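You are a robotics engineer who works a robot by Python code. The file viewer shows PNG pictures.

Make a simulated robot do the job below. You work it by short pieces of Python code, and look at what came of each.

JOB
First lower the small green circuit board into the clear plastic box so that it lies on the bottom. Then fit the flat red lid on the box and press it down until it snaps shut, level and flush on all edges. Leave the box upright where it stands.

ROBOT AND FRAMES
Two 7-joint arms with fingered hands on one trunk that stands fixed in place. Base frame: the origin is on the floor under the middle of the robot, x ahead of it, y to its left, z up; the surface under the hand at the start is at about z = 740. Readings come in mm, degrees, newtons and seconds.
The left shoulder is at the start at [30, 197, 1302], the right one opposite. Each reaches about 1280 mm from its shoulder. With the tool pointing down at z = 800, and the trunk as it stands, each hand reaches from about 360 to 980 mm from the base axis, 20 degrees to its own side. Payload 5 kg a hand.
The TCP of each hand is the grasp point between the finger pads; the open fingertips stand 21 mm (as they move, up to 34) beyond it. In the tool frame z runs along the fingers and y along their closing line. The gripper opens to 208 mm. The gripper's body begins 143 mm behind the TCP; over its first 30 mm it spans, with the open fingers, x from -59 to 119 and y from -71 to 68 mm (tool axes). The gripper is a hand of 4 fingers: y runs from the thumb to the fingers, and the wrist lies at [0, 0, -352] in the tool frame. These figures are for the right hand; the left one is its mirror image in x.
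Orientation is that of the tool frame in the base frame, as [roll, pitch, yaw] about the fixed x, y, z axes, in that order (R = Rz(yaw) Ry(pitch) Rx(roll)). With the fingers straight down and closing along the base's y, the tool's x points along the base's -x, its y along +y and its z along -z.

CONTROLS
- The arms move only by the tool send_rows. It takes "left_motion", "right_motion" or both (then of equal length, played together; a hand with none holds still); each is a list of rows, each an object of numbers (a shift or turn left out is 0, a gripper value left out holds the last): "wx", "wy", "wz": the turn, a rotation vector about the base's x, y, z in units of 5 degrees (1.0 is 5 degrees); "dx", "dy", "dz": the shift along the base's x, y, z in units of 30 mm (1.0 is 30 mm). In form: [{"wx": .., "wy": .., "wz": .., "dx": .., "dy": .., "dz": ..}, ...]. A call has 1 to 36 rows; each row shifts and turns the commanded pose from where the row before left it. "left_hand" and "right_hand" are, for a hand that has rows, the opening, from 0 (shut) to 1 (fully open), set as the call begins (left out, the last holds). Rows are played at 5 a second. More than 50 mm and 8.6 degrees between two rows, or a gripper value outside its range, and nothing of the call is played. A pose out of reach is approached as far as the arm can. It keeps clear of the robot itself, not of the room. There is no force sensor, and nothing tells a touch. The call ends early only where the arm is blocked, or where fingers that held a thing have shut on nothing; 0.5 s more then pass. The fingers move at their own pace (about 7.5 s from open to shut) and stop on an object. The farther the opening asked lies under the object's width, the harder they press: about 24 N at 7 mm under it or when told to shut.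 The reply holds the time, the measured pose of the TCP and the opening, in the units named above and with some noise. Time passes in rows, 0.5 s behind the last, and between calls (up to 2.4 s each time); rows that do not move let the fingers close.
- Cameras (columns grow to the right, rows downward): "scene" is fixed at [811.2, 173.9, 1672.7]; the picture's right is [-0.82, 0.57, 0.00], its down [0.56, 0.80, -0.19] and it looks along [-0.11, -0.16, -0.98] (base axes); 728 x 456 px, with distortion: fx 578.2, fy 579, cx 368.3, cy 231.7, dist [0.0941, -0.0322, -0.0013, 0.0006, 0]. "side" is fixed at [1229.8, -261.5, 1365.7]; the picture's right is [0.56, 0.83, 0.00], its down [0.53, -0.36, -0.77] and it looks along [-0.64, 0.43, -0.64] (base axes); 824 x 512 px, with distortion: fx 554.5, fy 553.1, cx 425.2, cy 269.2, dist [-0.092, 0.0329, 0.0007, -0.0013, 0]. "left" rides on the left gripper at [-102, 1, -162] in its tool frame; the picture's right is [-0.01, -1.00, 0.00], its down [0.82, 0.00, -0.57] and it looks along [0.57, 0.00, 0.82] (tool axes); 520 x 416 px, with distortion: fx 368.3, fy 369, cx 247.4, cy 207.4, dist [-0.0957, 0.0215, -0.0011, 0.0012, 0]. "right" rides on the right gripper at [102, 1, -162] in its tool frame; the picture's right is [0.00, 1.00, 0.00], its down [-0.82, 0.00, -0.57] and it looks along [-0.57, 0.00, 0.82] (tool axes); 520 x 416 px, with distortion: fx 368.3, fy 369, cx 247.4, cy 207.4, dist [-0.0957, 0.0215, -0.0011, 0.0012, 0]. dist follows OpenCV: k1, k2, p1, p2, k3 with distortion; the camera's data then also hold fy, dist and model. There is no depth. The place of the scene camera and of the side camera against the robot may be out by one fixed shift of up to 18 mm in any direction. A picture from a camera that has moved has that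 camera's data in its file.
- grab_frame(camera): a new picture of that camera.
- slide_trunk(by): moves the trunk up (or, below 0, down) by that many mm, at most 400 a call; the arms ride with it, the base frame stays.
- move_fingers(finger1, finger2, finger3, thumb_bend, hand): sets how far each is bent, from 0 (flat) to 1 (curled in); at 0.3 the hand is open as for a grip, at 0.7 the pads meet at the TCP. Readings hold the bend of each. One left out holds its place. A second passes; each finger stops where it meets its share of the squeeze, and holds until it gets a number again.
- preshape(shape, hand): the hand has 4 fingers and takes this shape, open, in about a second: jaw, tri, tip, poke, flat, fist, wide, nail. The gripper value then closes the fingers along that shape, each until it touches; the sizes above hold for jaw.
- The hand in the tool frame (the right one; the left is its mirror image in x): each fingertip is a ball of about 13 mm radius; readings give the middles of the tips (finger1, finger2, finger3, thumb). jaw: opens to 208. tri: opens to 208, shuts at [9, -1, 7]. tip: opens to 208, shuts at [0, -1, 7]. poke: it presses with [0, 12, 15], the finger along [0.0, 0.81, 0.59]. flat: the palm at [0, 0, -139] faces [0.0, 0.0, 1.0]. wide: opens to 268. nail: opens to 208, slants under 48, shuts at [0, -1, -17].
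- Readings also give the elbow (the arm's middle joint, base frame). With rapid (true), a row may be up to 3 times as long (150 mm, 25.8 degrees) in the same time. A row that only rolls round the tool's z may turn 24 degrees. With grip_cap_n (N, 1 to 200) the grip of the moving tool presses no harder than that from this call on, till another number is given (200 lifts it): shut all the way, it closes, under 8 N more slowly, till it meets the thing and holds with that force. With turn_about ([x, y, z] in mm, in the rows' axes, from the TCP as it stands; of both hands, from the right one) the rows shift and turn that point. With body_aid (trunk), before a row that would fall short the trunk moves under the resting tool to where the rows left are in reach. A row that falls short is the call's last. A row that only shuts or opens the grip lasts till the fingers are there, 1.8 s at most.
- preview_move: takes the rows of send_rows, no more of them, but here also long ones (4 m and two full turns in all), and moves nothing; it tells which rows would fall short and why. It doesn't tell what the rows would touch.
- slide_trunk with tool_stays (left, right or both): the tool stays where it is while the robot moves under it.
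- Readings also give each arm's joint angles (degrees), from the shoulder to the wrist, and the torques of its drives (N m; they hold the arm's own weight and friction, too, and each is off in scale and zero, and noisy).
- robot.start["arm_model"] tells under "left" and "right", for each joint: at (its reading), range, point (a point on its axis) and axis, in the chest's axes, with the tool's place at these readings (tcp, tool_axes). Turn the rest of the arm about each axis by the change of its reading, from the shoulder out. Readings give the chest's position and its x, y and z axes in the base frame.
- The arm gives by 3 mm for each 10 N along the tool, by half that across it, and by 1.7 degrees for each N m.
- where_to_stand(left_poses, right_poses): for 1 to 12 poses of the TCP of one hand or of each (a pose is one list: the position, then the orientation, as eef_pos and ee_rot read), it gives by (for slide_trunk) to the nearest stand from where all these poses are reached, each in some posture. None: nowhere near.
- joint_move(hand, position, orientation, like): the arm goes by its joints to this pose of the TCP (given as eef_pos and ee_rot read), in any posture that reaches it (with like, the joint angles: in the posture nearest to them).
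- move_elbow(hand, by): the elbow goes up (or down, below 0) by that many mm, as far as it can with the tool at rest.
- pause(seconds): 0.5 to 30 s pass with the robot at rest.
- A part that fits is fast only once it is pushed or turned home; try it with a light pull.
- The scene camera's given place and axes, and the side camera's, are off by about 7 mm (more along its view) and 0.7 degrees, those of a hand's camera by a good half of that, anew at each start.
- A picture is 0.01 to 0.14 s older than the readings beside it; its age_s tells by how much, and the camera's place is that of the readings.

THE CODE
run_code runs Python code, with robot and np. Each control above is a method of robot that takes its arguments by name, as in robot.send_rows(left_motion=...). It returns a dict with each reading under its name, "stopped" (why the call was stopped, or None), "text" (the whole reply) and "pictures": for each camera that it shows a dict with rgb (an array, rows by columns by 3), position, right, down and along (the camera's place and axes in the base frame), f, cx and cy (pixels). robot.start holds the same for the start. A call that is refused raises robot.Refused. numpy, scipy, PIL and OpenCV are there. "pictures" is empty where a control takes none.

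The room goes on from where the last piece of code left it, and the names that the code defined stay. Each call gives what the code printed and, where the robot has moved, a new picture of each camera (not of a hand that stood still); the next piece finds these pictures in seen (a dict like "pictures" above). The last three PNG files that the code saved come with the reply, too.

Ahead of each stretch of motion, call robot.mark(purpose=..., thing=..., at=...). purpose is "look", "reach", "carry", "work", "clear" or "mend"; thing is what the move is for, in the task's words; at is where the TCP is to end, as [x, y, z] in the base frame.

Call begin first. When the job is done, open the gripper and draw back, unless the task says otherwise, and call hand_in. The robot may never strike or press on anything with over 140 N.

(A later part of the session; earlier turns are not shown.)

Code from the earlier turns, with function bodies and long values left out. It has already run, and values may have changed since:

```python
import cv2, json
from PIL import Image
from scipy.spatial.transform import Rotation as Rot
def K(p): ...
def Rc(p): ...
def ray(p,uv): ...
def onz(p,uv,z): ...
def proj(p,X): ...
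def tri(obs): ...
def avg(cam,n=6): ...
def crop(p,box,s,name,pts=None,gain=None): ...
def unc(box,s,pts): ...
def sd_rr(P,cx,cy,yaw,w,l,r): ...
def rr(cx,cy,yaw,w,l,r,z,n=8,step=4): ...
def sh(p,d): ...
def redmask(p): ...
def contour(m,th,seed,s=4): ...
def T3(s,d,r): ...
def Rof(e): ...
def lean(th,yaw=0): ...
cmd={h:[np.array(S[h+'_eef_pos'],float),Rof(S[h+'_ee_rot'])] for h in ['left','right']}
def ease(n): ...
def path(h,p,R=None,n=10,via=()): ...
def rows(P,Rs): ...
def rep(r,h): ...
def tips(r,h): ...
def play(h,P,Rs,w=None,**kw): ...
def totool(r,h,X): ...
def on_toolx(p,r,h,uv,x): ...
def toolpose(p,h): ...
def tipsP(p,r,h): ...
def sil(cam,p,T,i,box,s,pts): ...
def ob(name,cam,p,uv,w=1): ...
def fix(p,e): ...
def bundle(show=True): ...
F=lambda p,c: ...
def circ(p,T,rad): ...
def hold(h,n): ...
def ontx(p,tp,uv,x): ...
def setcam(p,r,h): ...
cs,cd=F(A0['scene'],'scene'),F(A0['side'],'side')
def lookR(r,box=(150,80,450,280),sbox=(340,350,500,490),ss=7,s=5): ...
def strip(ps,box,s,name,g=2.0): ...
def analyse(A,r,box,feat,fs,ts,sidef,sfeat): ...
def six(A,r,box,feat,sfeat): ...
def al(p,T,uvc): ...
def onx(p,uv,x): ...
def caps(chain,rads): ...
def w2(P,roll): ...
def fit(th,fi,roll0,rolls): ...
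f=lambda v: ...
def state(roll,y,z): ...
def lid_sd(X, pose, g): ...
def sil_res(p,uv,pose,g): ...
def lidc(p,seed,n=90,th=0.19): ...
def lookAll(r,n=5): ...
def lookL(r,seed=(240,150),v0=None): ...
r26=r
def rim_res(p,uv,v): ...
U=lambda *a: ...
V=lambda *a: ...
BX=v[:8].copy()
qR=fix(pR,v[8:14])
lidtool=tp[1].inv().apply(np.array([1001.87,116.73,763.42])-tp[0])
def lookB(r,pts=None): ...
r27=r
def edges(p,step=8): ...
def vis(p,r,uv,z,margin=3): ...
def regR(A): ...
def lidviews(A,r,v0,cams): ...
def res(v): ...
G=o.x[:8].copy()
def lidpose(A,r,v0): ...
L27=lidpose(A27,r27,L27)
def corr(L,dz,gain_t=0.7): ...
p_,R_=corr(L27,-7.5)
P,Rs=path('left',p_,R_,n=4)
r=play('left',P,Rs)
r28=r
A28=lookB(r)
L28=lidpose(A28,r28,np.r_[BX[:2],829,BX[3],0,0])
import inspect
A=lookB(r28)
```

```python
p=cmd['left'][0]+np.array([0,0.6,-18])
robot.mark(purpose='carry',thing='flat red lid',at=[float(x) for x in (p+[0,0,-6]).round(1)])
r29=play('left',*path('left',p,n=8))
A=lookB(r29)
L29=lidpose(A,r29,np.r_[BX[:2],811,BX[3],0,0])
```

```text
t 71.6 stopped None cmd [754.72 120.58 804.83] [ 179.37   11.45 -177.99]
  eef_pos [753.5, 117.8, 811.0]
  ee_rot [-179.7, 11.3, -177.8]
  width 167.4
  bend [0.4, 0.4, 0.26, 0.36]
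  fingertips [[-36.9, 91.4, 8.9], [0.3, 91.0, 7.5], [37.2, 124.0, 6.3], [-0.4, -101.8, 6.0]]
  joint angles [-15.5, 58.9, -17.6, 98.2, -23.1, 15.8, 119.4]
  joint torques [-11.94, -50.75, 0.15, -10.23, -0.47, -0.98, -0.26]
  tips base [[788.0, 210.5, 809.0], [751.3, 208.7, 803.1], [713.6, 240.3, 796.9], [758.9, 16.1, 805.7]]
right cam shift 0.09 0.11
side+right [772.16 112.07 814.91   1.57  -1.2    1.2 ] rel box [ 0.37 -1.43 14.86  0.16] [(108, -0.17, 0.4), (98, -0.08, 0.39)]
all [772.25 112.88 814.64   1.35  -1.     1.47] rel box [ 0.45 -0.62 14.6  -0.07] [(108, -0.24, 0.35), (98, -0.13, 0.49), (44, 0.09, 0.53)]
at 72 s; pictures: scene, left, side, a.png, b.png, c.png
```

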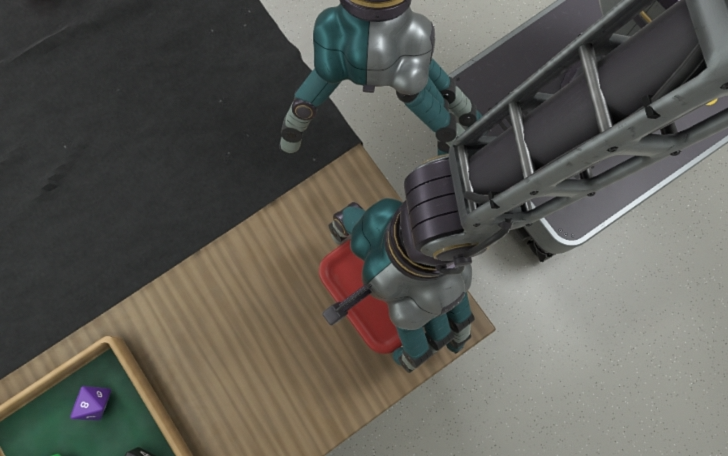

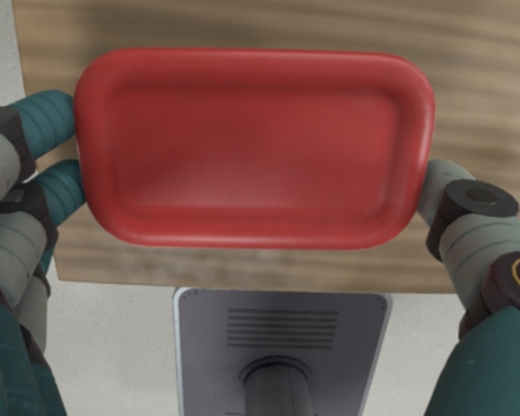

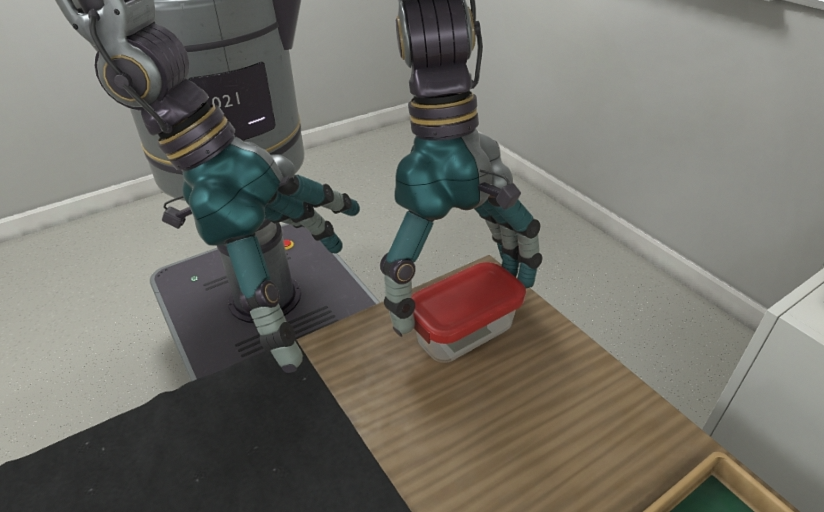

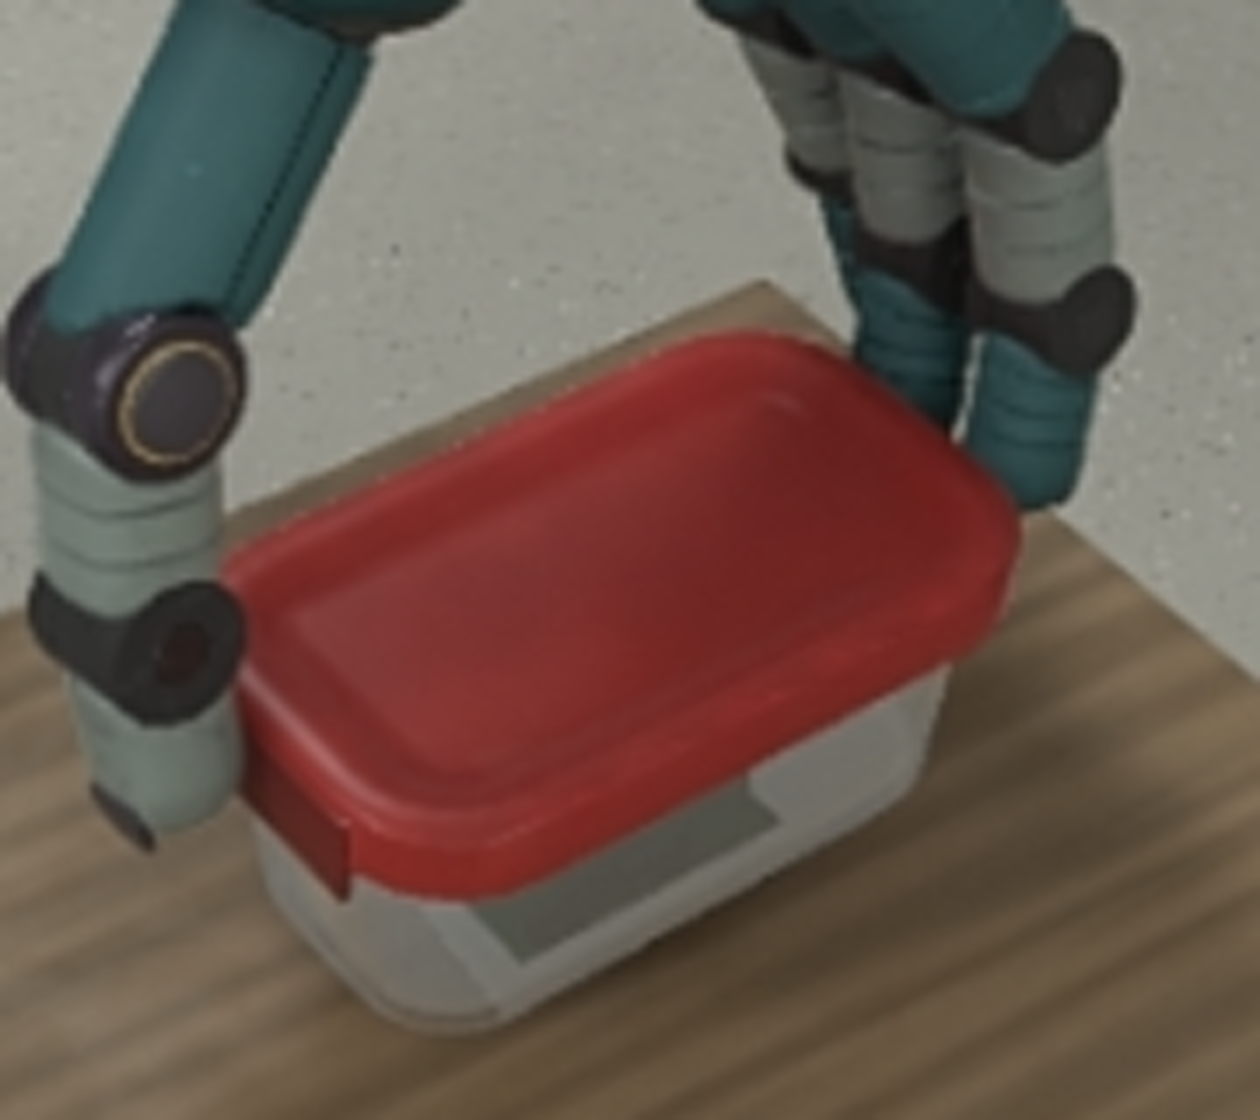

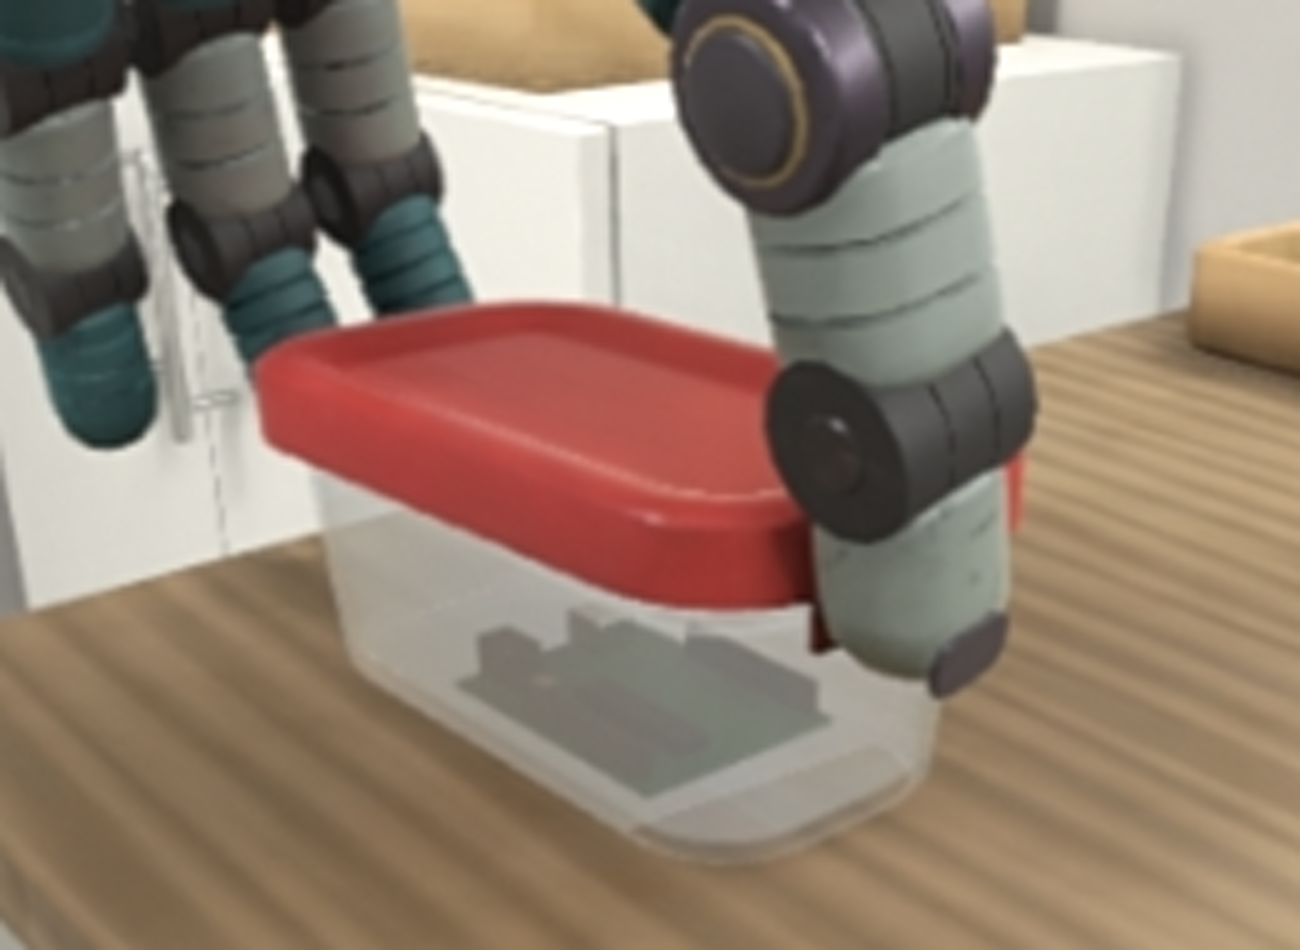

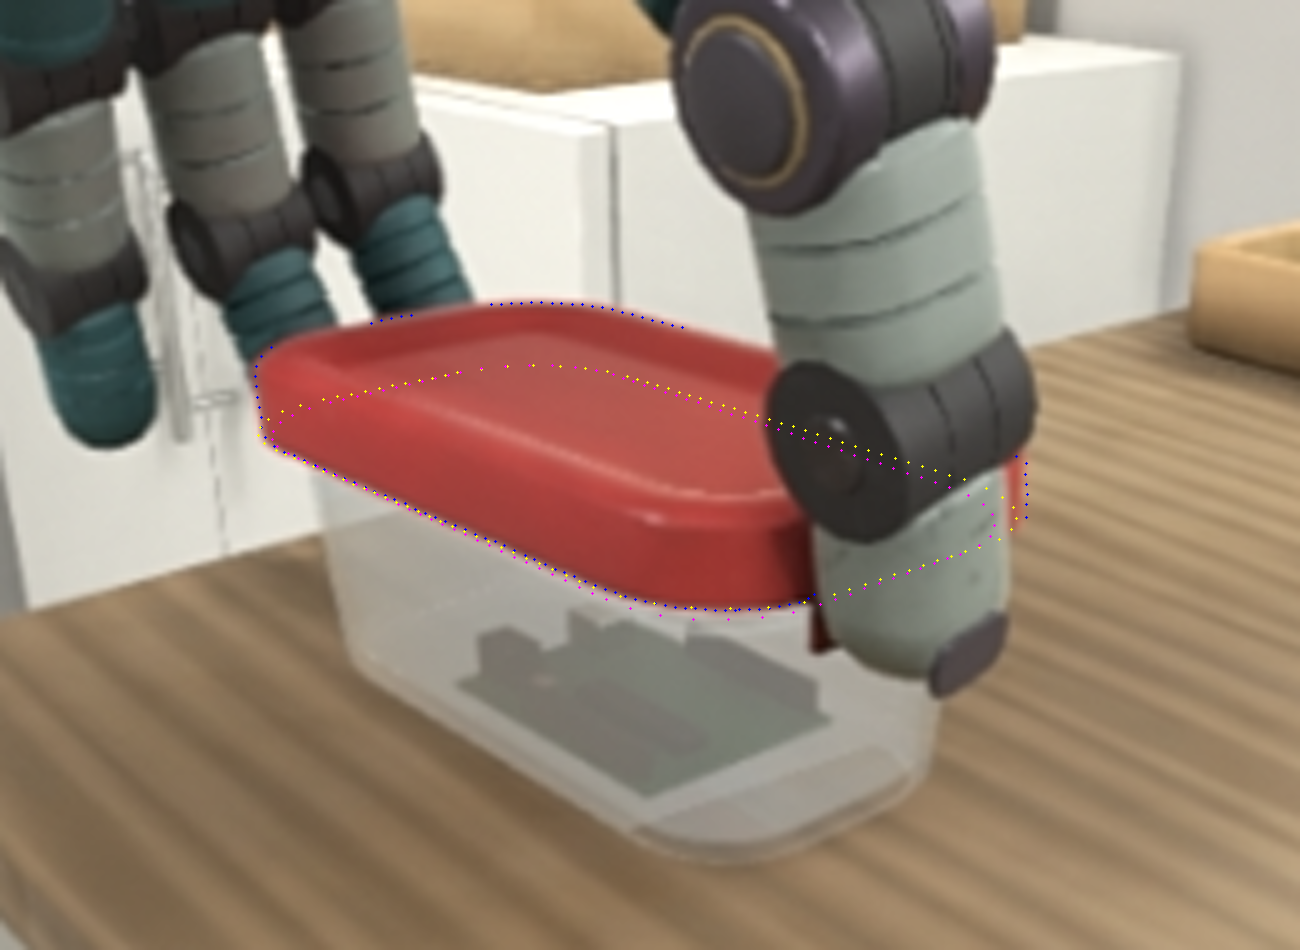

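```python
A29=A
def pair(As,c,box,s,name,rot=False,pts=None):
    ims=[]
    for a in As:
        crop(a[c],box,s,'tmp.png',gain=1,pts=pts); im=Image.open('tmp.png'); ims.append(np.array(im.rotate(180) if rot else im))
    import os; os.remove('tmp.png')
    Image.fromarray(np.vstack(ims)).save(name)
pair([A28,A29],'right',(175,195,345,300),7,'a.png',True)
pair([A28,A29],'side',(405,280,535,370),8,'b.png')
def ecc(a,b,c,box):
    x0,y0,x1,y1=box
    g=lambda p: cv2.cvtColor(p[c]['rgb'][y0:y1,x0:x1],cv2.COLOR_RGB2GRAY).astype(np.float32)
    try:
        cc,W=cv2.findTransformECC(g(a),g(b),np.eye(2,3,dtype=np.float32),cv2.MOTION_TRANSLATION,(3,100,1e-6),None,1); return round(cc,3),W[:,2]
    except Exception as e: return None
print('right board',ecc(A28,A29,'right',(220,212,303,250)))
print('right bottom',ecc(A28,A29,'right',(200,198,270,222)))
print('right far corner',ecc(A28,A29,'right',(305,230,330,262)))
print('side bottom',ecc(A28,A29,'side',(414,345,460,367)))
print('side far',ecc(A28,A29,'side',(495,318,520,340)))
pair([A28,A29],'left',(40,20,480,280),2,'c.png')
```

```text
right board (0.694, array([-0.52,  0.21], dtype=float32))
right bottom (0.823, array([-0.39,  0.27], dtype=float32))
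right far corner (0.937, array([-1.18,  0.03], dtype=float32))
side bottom (0.882, array([0.25, 0.21], dtype=float32))
side far (0.96, array([-0.48,  0.51], dtype=float32))
at 72 s; pictures: a.png, b.png, c.png
```

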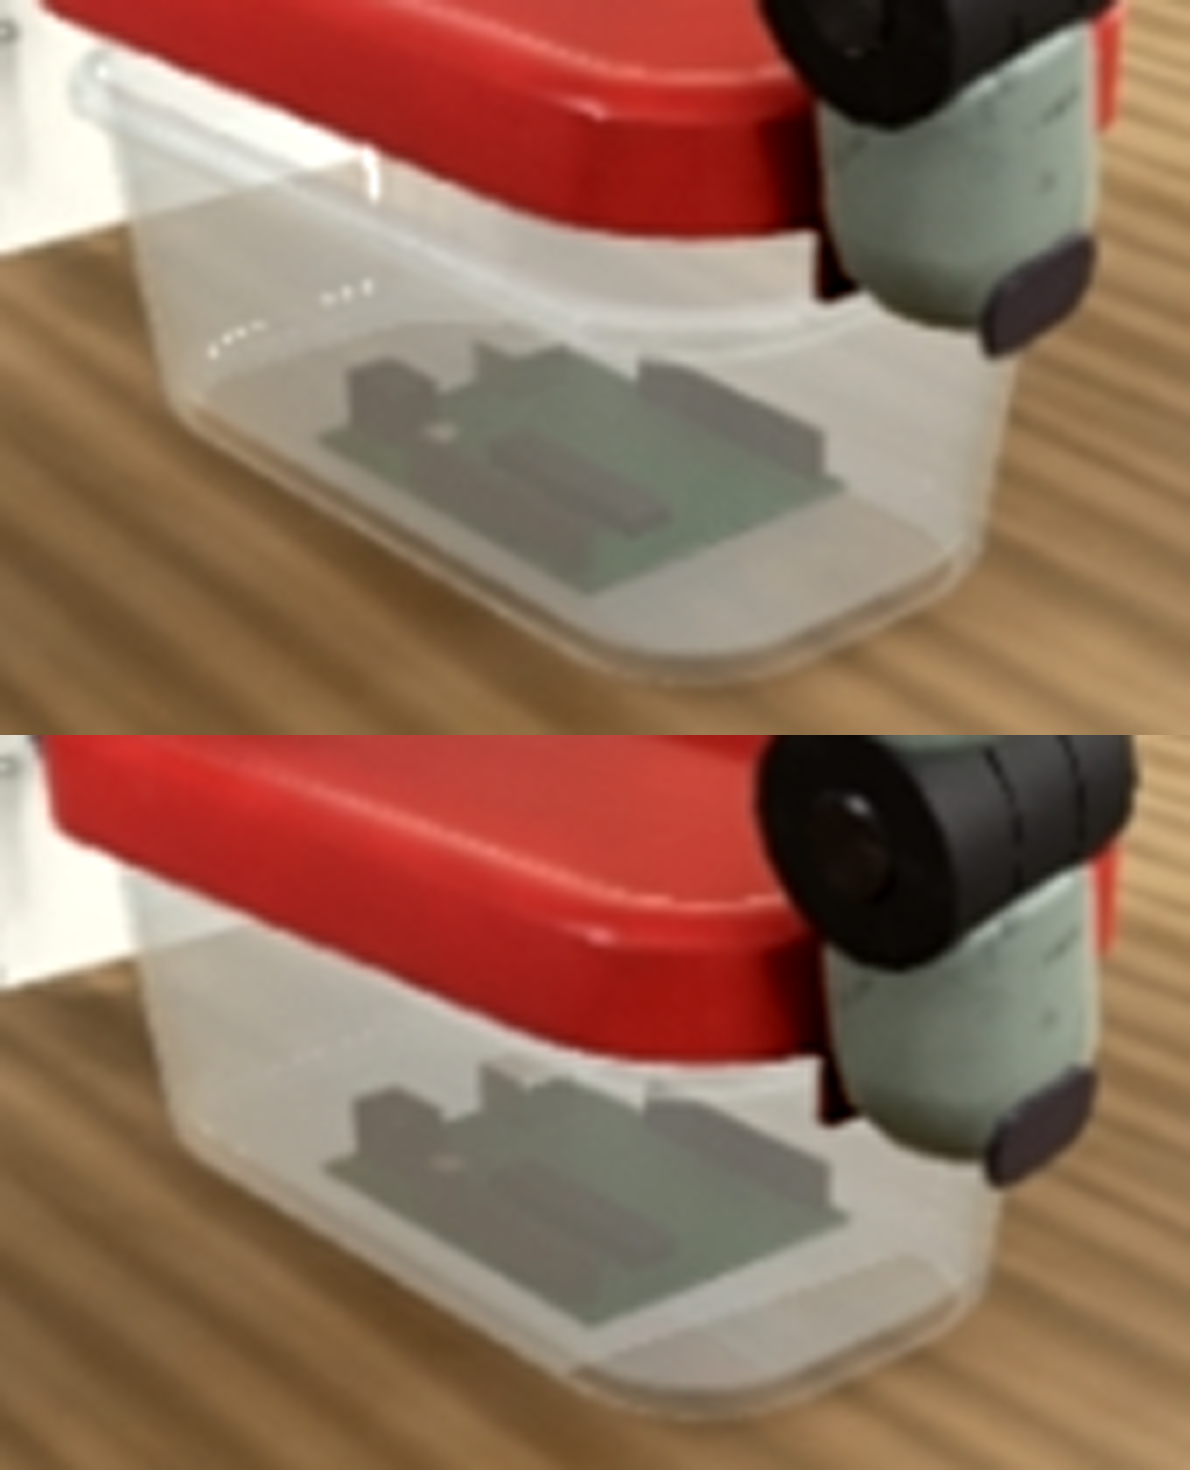

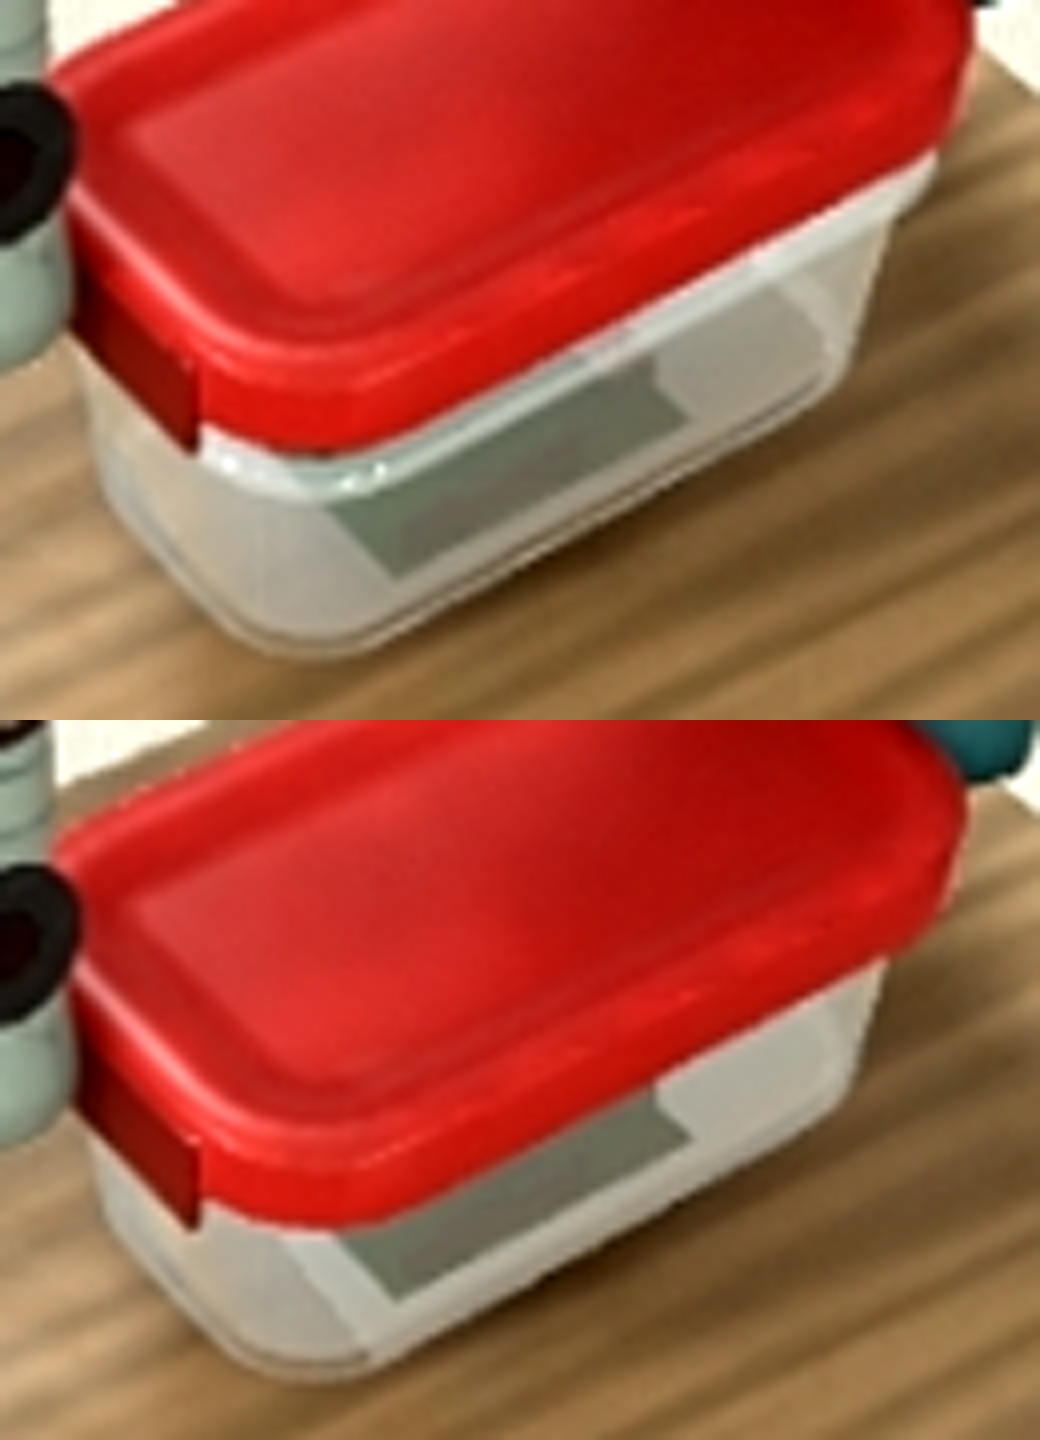

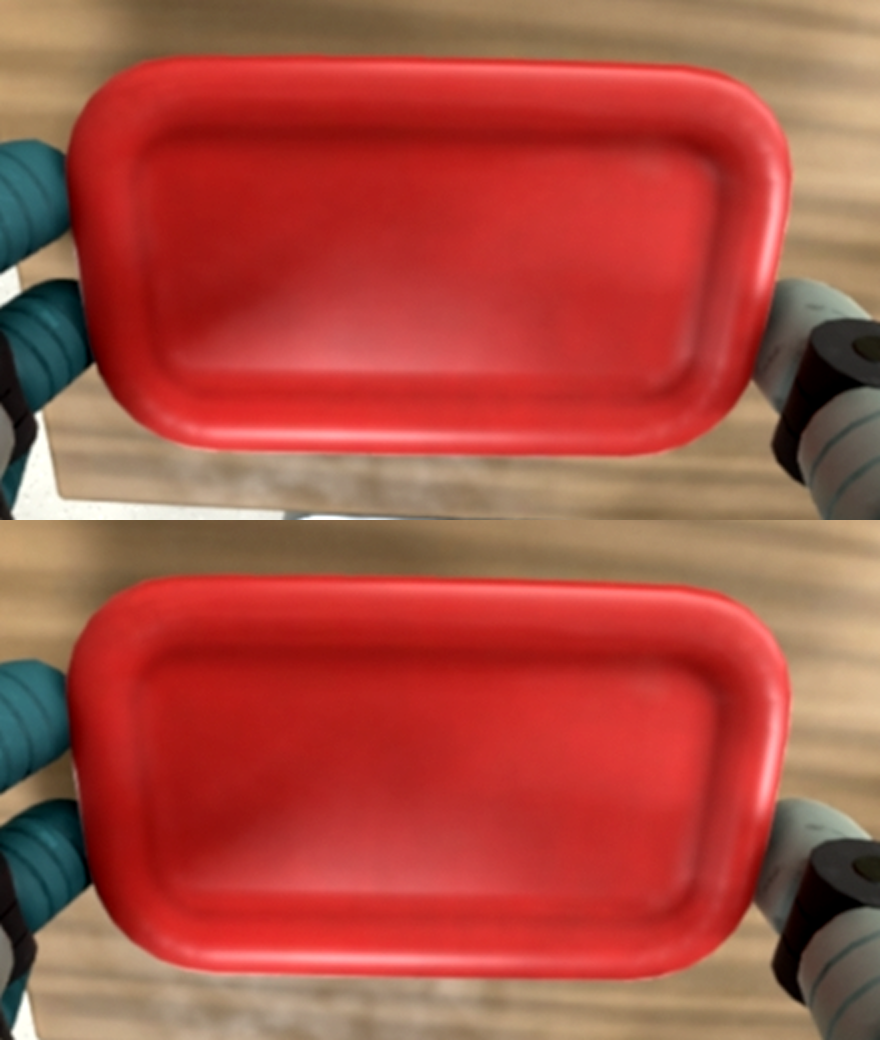

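```python
am=robot.start['arm_model']['left']; print(am)
fr=[robot.grab_frame(camera='left') for i in range(12)]
print(fr[0].keys())
for k in ['left_eef_pos','left_joint torques','left_joint angles']:
    if k in fr[0]: print(k,np.mean([f_[k] for f_ in fr],0),np.std([f_[k] for f_ in fr],0))
for r_ in (r26,r27,r28,r29): print(r_['left_eef_pos'],r_['left_ee_rot'],r_['left_joint torques'])
```

```text
{'at': [8.5, 35.08, -7.24, 94.61, -21.11, 47.19, 89.63], 'range': [[-129.0, 129.0], [-84.0, 118.0], [-147.0, 147.0], [2.0, 147.0], [-164.0, 164.0], [-115.0, 115.0], [-172.0, 172.0]], 'point': [[25.1, 135.0, -165.3], [24.4, 195.9, 2.0], [105.5, 247.5, 108.5], [328.7, 369.5, 330.6], [460.1, 385.9, 265.1], [682.0, 387.6, 62.8], [682.6, 387.8, -7.2]], 'axis': [[-0.004, 0.3422, 0.9396], [-0.1464, 0.9293, -0.3391], [-0.5652, -0.3599, -0.7424], [-0.2475, 0.9324, -0.2635], [-0.739, -0.0057, 0.6737], [-0.0052, 1.0, 0.0028], [-0.008, -0.0029, 1.0]], 'slides': [False, False, False, False, False, False, False], 'tcp': [684.8, 388.6, -289.3], 'tool_axes': [[-1.0, 0.0013, -0.008], [0.0013, 1.0, 0.0029], [0.008, 0.0029, -1.0]]}
dict_keys(['stopped', 'text', 'taken', 'pictures'])
[983.3, 118.8, 762.6] [179.5, 11.9, -175.7] [-19.77, -66.37, 4.03, -19.2, -0.09, -1.04, 0.07]
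[750.5, 113.6, 833.3] [179.8, 11.8, -178.7] [-14.56, -56.2, 2.53, -10.75, -0.62, -1.23, -0.08]
[753.2, 118.3, 824.8] [179.5, 11.2, -178.3] [-15.75, -54.67, 0.9, -13.53, -0.21, -0.86, 0.44]
[753.5, 117.8, 811.0] [-179.7, 11.3, -177.8] [-11.94, -50.75, 0.15, -10.23, -0.47, -0.98, -0.26]
at 72 s; pictures: none, as the robot has not moved
```

```python
d=np.array([[0,0,0],[-.3,-.25,1.3],[-.6,-.5,.7],[-.6,-.5,0],[-.5,-.45,0],[0,0,-1],[0,0,-1.5],[0,0,-1.5]])
P=list(cmd['left'][0]+np.cumsum(d,0)); Rs=[cmd['left'][1]]*len(P)
robot.mark(purpose='carry',thing='flat red lid',at=[float(x) for x in P[-1].round(1)])
r30=play('left',P,Rs)
A30=lookB(r30)
L30=lidpose(A30,r30,np.r_[BX[:2]-1,r30['left_eef_pos'][2]+3.8,BX[3],0,0])
for n,c,b in [('right board','right',(220,212,303,245)),('right bottom','right',(200,198,270,222)),('right far','right',(305,230,330,262)),('side bottom','side',(414,345,460,367)),('side far','side',(495,318,520,340))]: print(n,ecc(A29,A30,c,b))
```

```text
t 73.3 stopped None cmd [752.72 118.88 802.83] [ 179.37   11.45 -177.99]
  eef_pos [750.2, 115.7, 809.0]
  ee_rot [-179.5, 11.5, -177.6]
  width 167.4
  bend [0.4, 0.4, 0.26, 0.36]
  fingertips [[-36.9, 91.4, 8.9], [0.3, 91.0, 7.5], [37.2, 124.0, 6.3], [-0.4, -101.8, 6.0]]
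  joint angles [-15.6, 59.0, -17.8, 98.4, -22.9, 15.4, 119.5]
  joint torques [-12.35, -49.5, 0.84, -8.84, -0.37, -0.06, -0.12]
  tips base [[784.4, 208.5, 806.9], [747.8, 206.6, 800.8], [710.1, 238.1, 794.3], [755.9, 14.0, 804.1]]
right cam shift 0.16 0.12
side+right [770.5  111.47 813.65   1.74  -1.49   1.29] rel box [-1.3  -2.02 13.6   0.32] [(111, -0.17, 0.38), (113, -0.15, 0.45)]
all [770.58 112.13 813.48   1.51  -1.46   1.5 ] rel box [-1.22 -1.37 13.44  0.1 ] [(111, -0.21, 0.38), (113, -0.15, 0.53), (47, 0.1, 0.53)]
right board (0.926, array([-0.15, -0.03], dtype=float32))
right bottom (0.825, array([ 0.18, -0.48], dtype=float32))
right far (0.995, array([0.52, 0.88], dtype=float32))
side bottom (0.712, array([-0.03, -0.29], dtype=float32))
side far (0.926, array([-0.34, -1.05], dtype=float32))
at 73 s; pictures: scene, side, a.png, b.png, c.png
```

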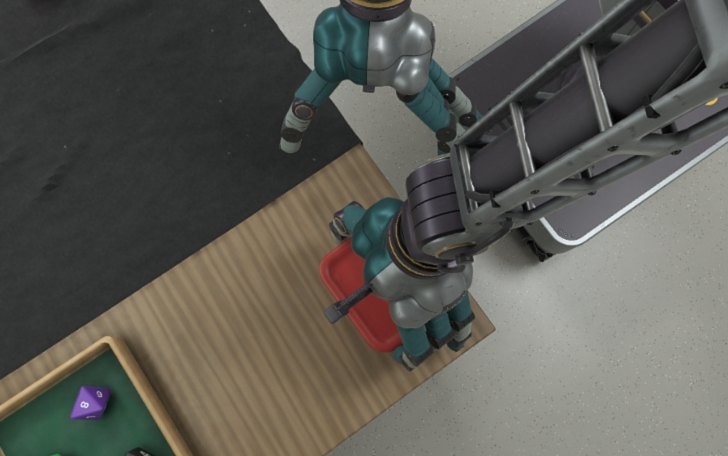

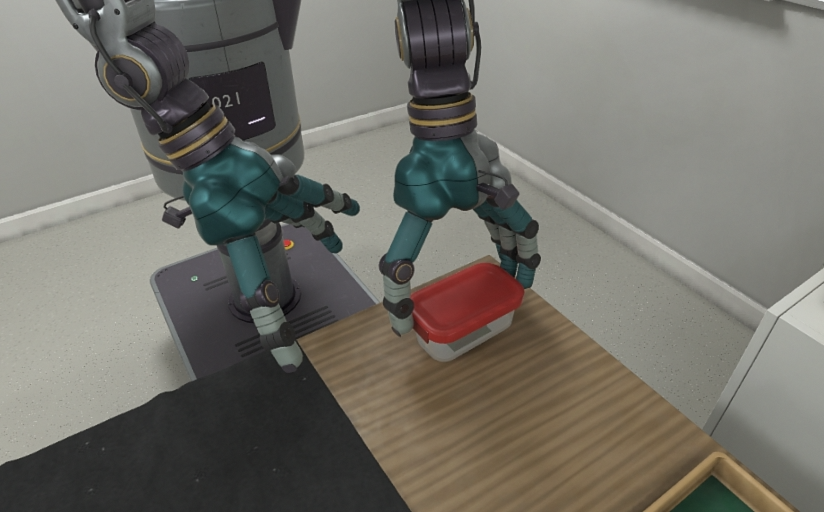

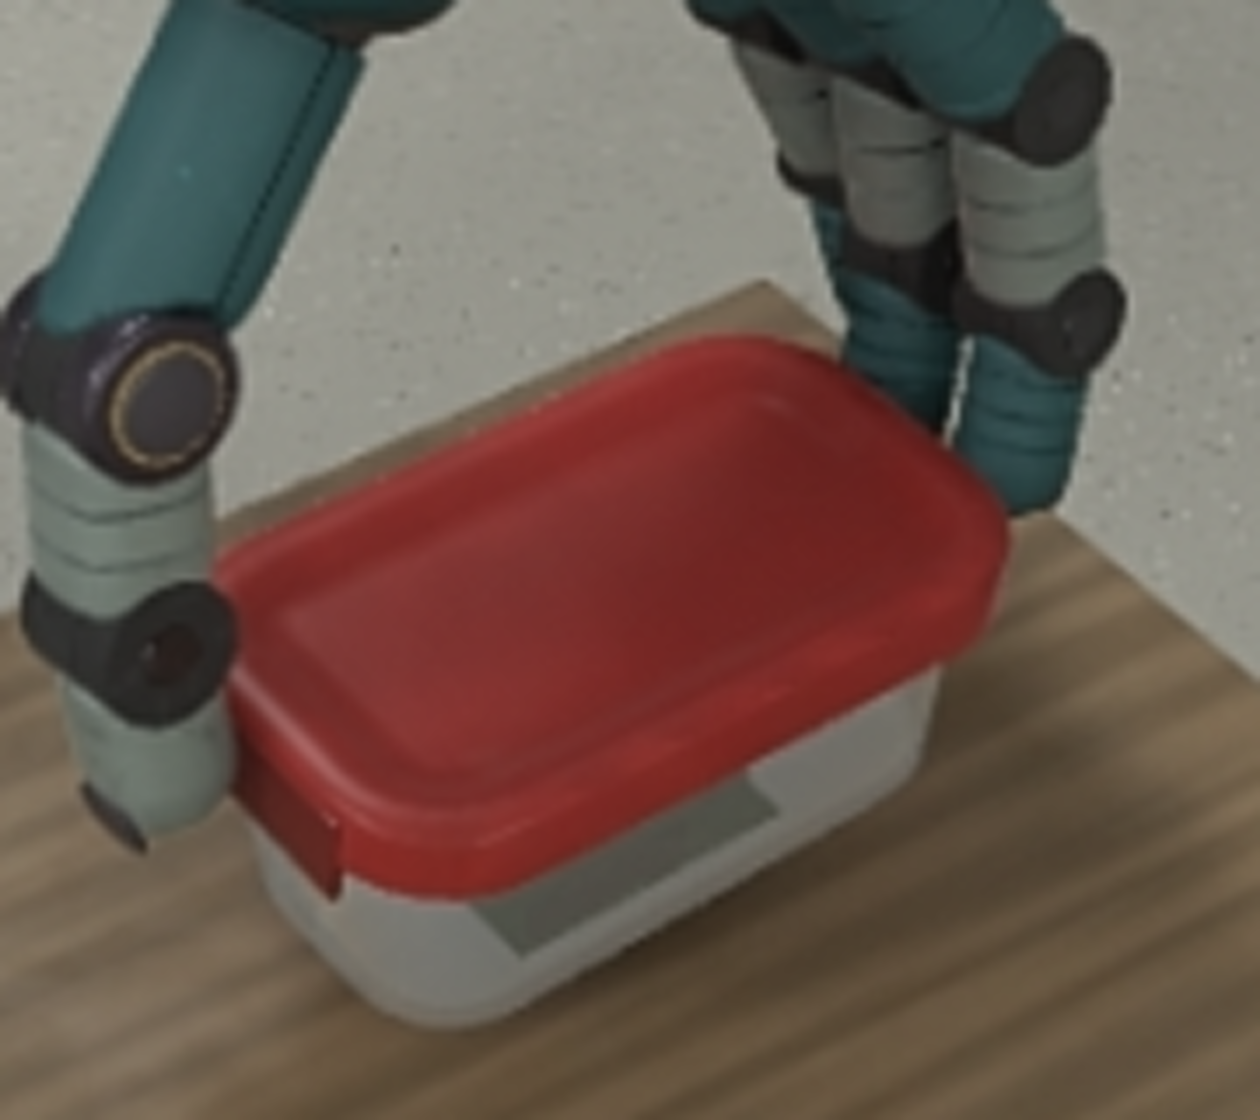

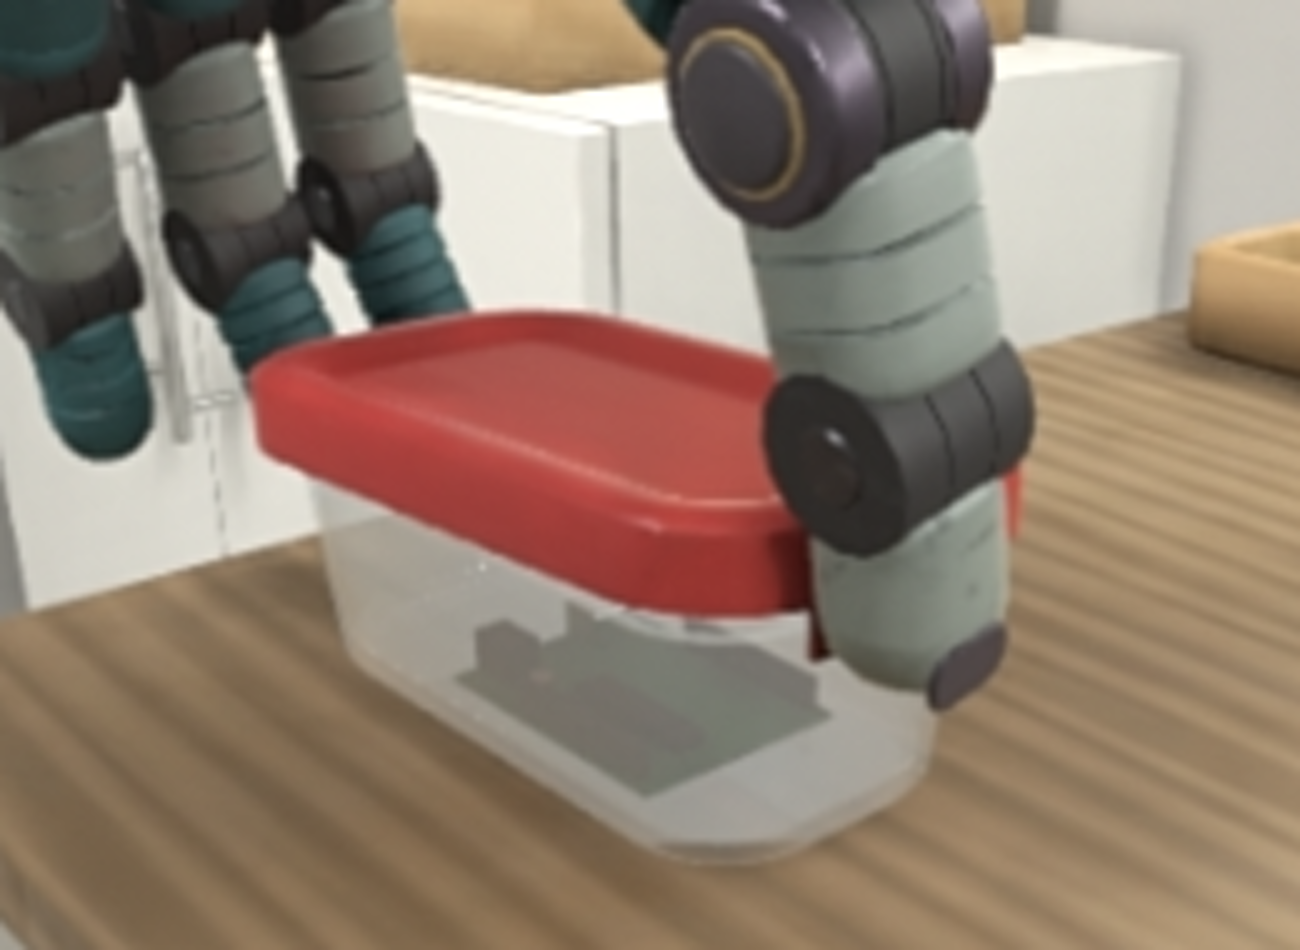

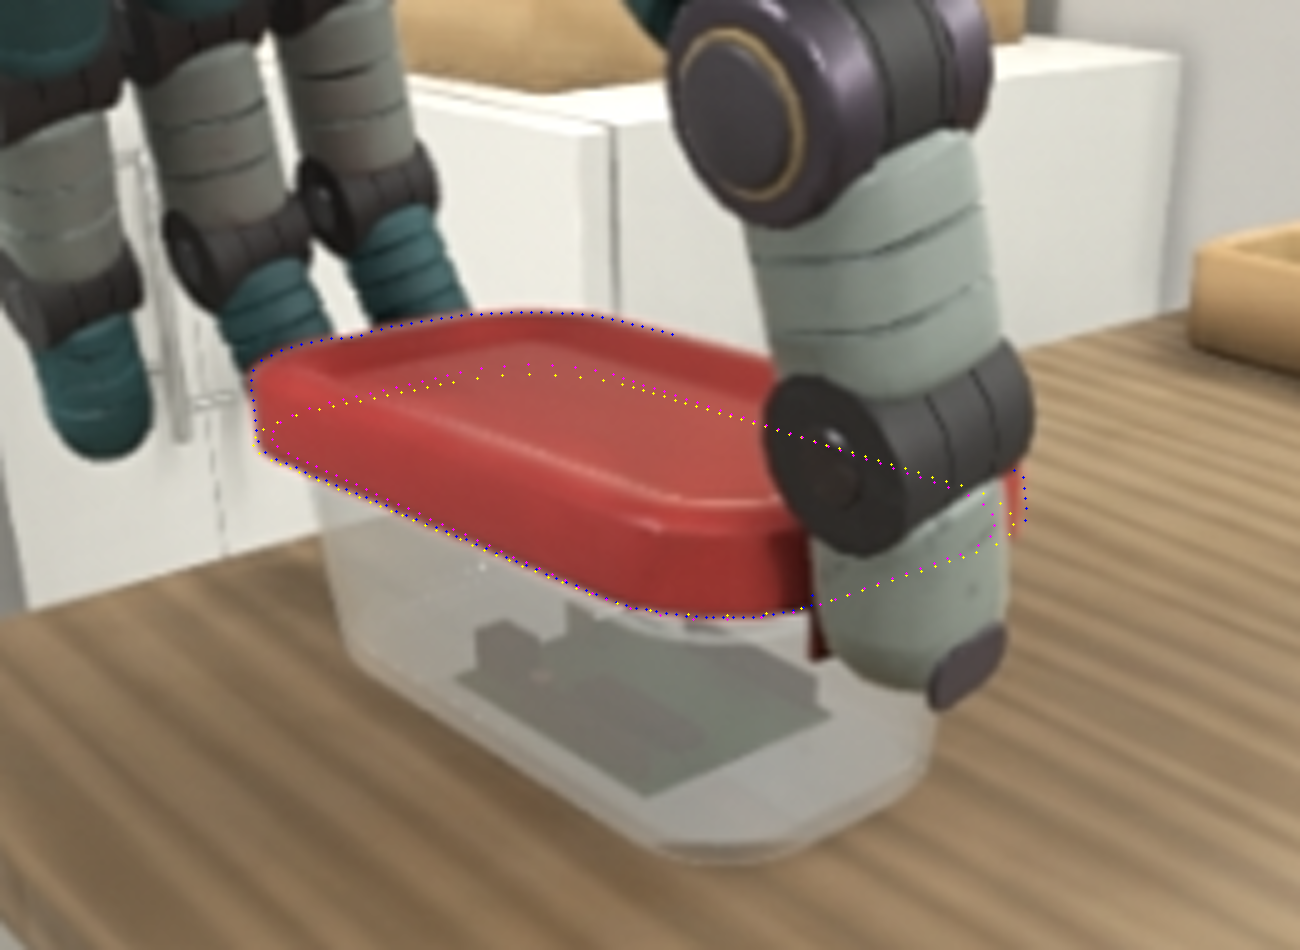

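```python
pair([A28,A29,A30],'right',(175,195,345,295),6,'a.png',True)
pair([A28,A29,A30],'side',(405,285,535,370),7,'b.png')
print(qR['position'],cd['position'],cs['position'])
```

```text
[ 546.14 -183.83  923.21] [1222.01 -256.83 1349.27] [ 812.63  172.77 1659.28]
at 73 s; pictures: a.png, b.png
```

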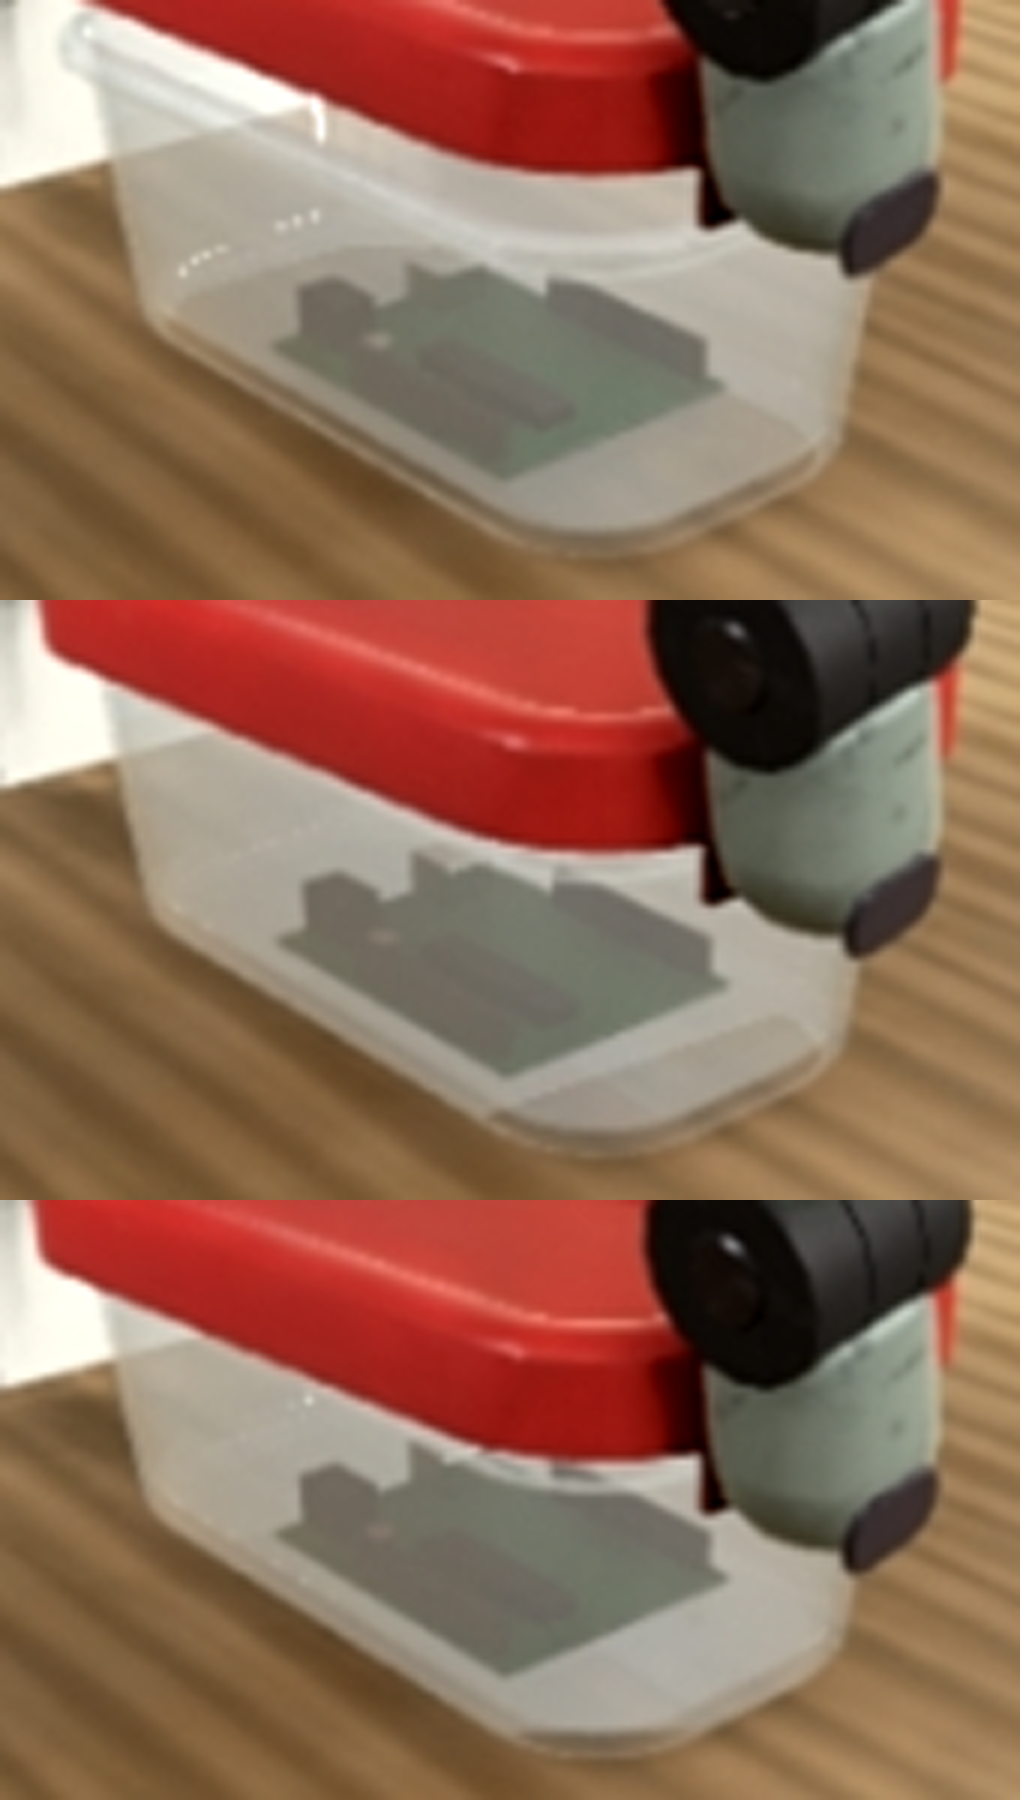

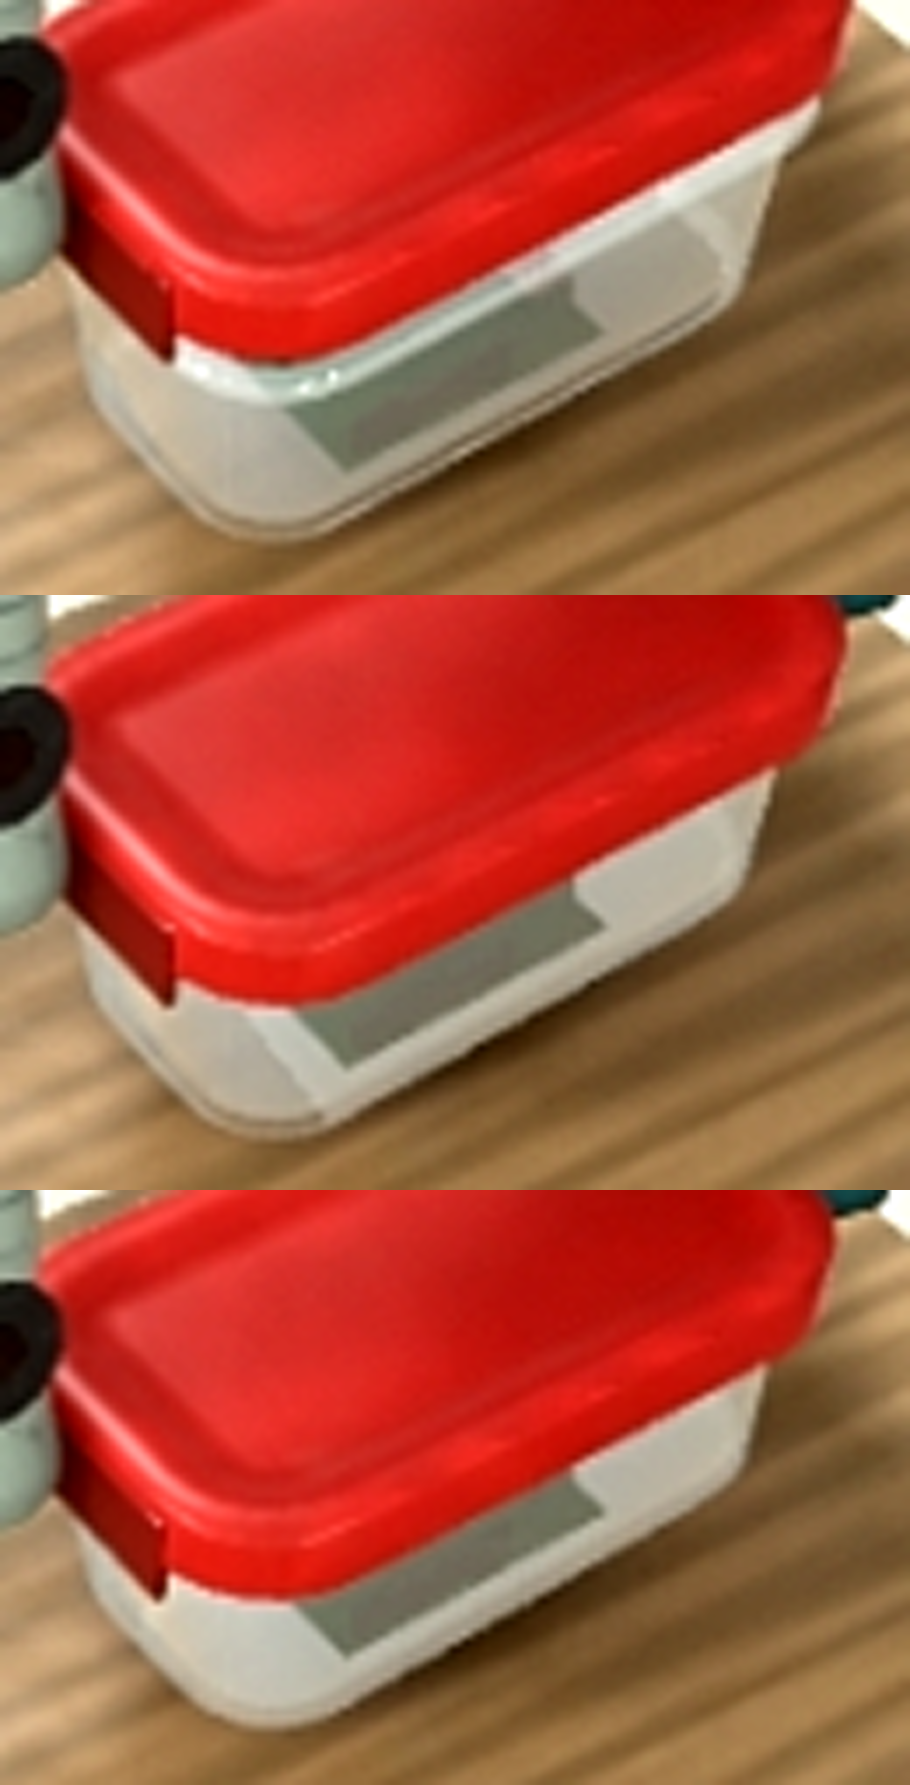

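```python
dR=Rot.from_euler('x',-1.1,degrees=True); arm=-cmd['left'][1].apply(lidtool)
p=cmd['left'][0]+np.array([0,0,8.0])+(dR.apply(arm)-arm)
robot.mark(purpose='mend',thing='flat red lid',at=[float(x) for x in p.round(1)])
r31=play('left',*path('left',p,dR*cmd['left'][1],n=4))
A31=lookB(r31)
L31=lidpose(A31,r31,np.r_[BX[:2]-[2,1.5],r31['left_eef_pos'][2]+4.2,BX[3],-1,1])
pair([A28,A30,A31],'right',(175,195,345,300),6,'a.png',True)
pair([A28,A30,A31],'side',(405,285,535,370),7,'b.png')
```

```text
t 75.2 stopped None cmd [752.72 118.87 810.78] [-179.51   11.4  -177.76]
  eef_pos [752.2, 117.5, 812.5]
  ee_rot [-179.6, 11.3, -177.7]
  width 167.4
  bend [0.4, 0.4, 0.26, 0.36]
  fingertips [[-36.9, 91.4, 8.9], [0.3, 91.0, 7.5], [37.2, 124.0, 6.3], [-0.4, -101.8, 6.0]]
  joint angles [-15.5, 58.6, -17.6, 98.4, -22.8, 16.0, 119.0]
  joint torques [-16.4, -55.73, 1.74, -12.66, -0.35, -0.99, -0.01]
  tips base [[786.6, 210.3, 810.4], [749.8, 208.4, 804.5], [712.2, 239.9, 798.2], [757.7, 15.8, 807.4]]
right cam shift 0.67 -0.52
side+right [771.37 112.15 817.58   1.45  -1.27   0.55] rel box [-0.43 -1.34 17.53  0.03] [(112, -0.29, 0.43), (116, -0.14, 0.43)]
all [771.22 113.08 817.47   1.33  -1.28   0.63] rel box [-0.58 -0.42 17.42 -0.09] [(112, -0.2, 0.35), (116, -0.16, 0.6), (46, -0.1, 0.55)]
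at 75 s; pictures: scene, left, side, c.png, a.png, b.png
```

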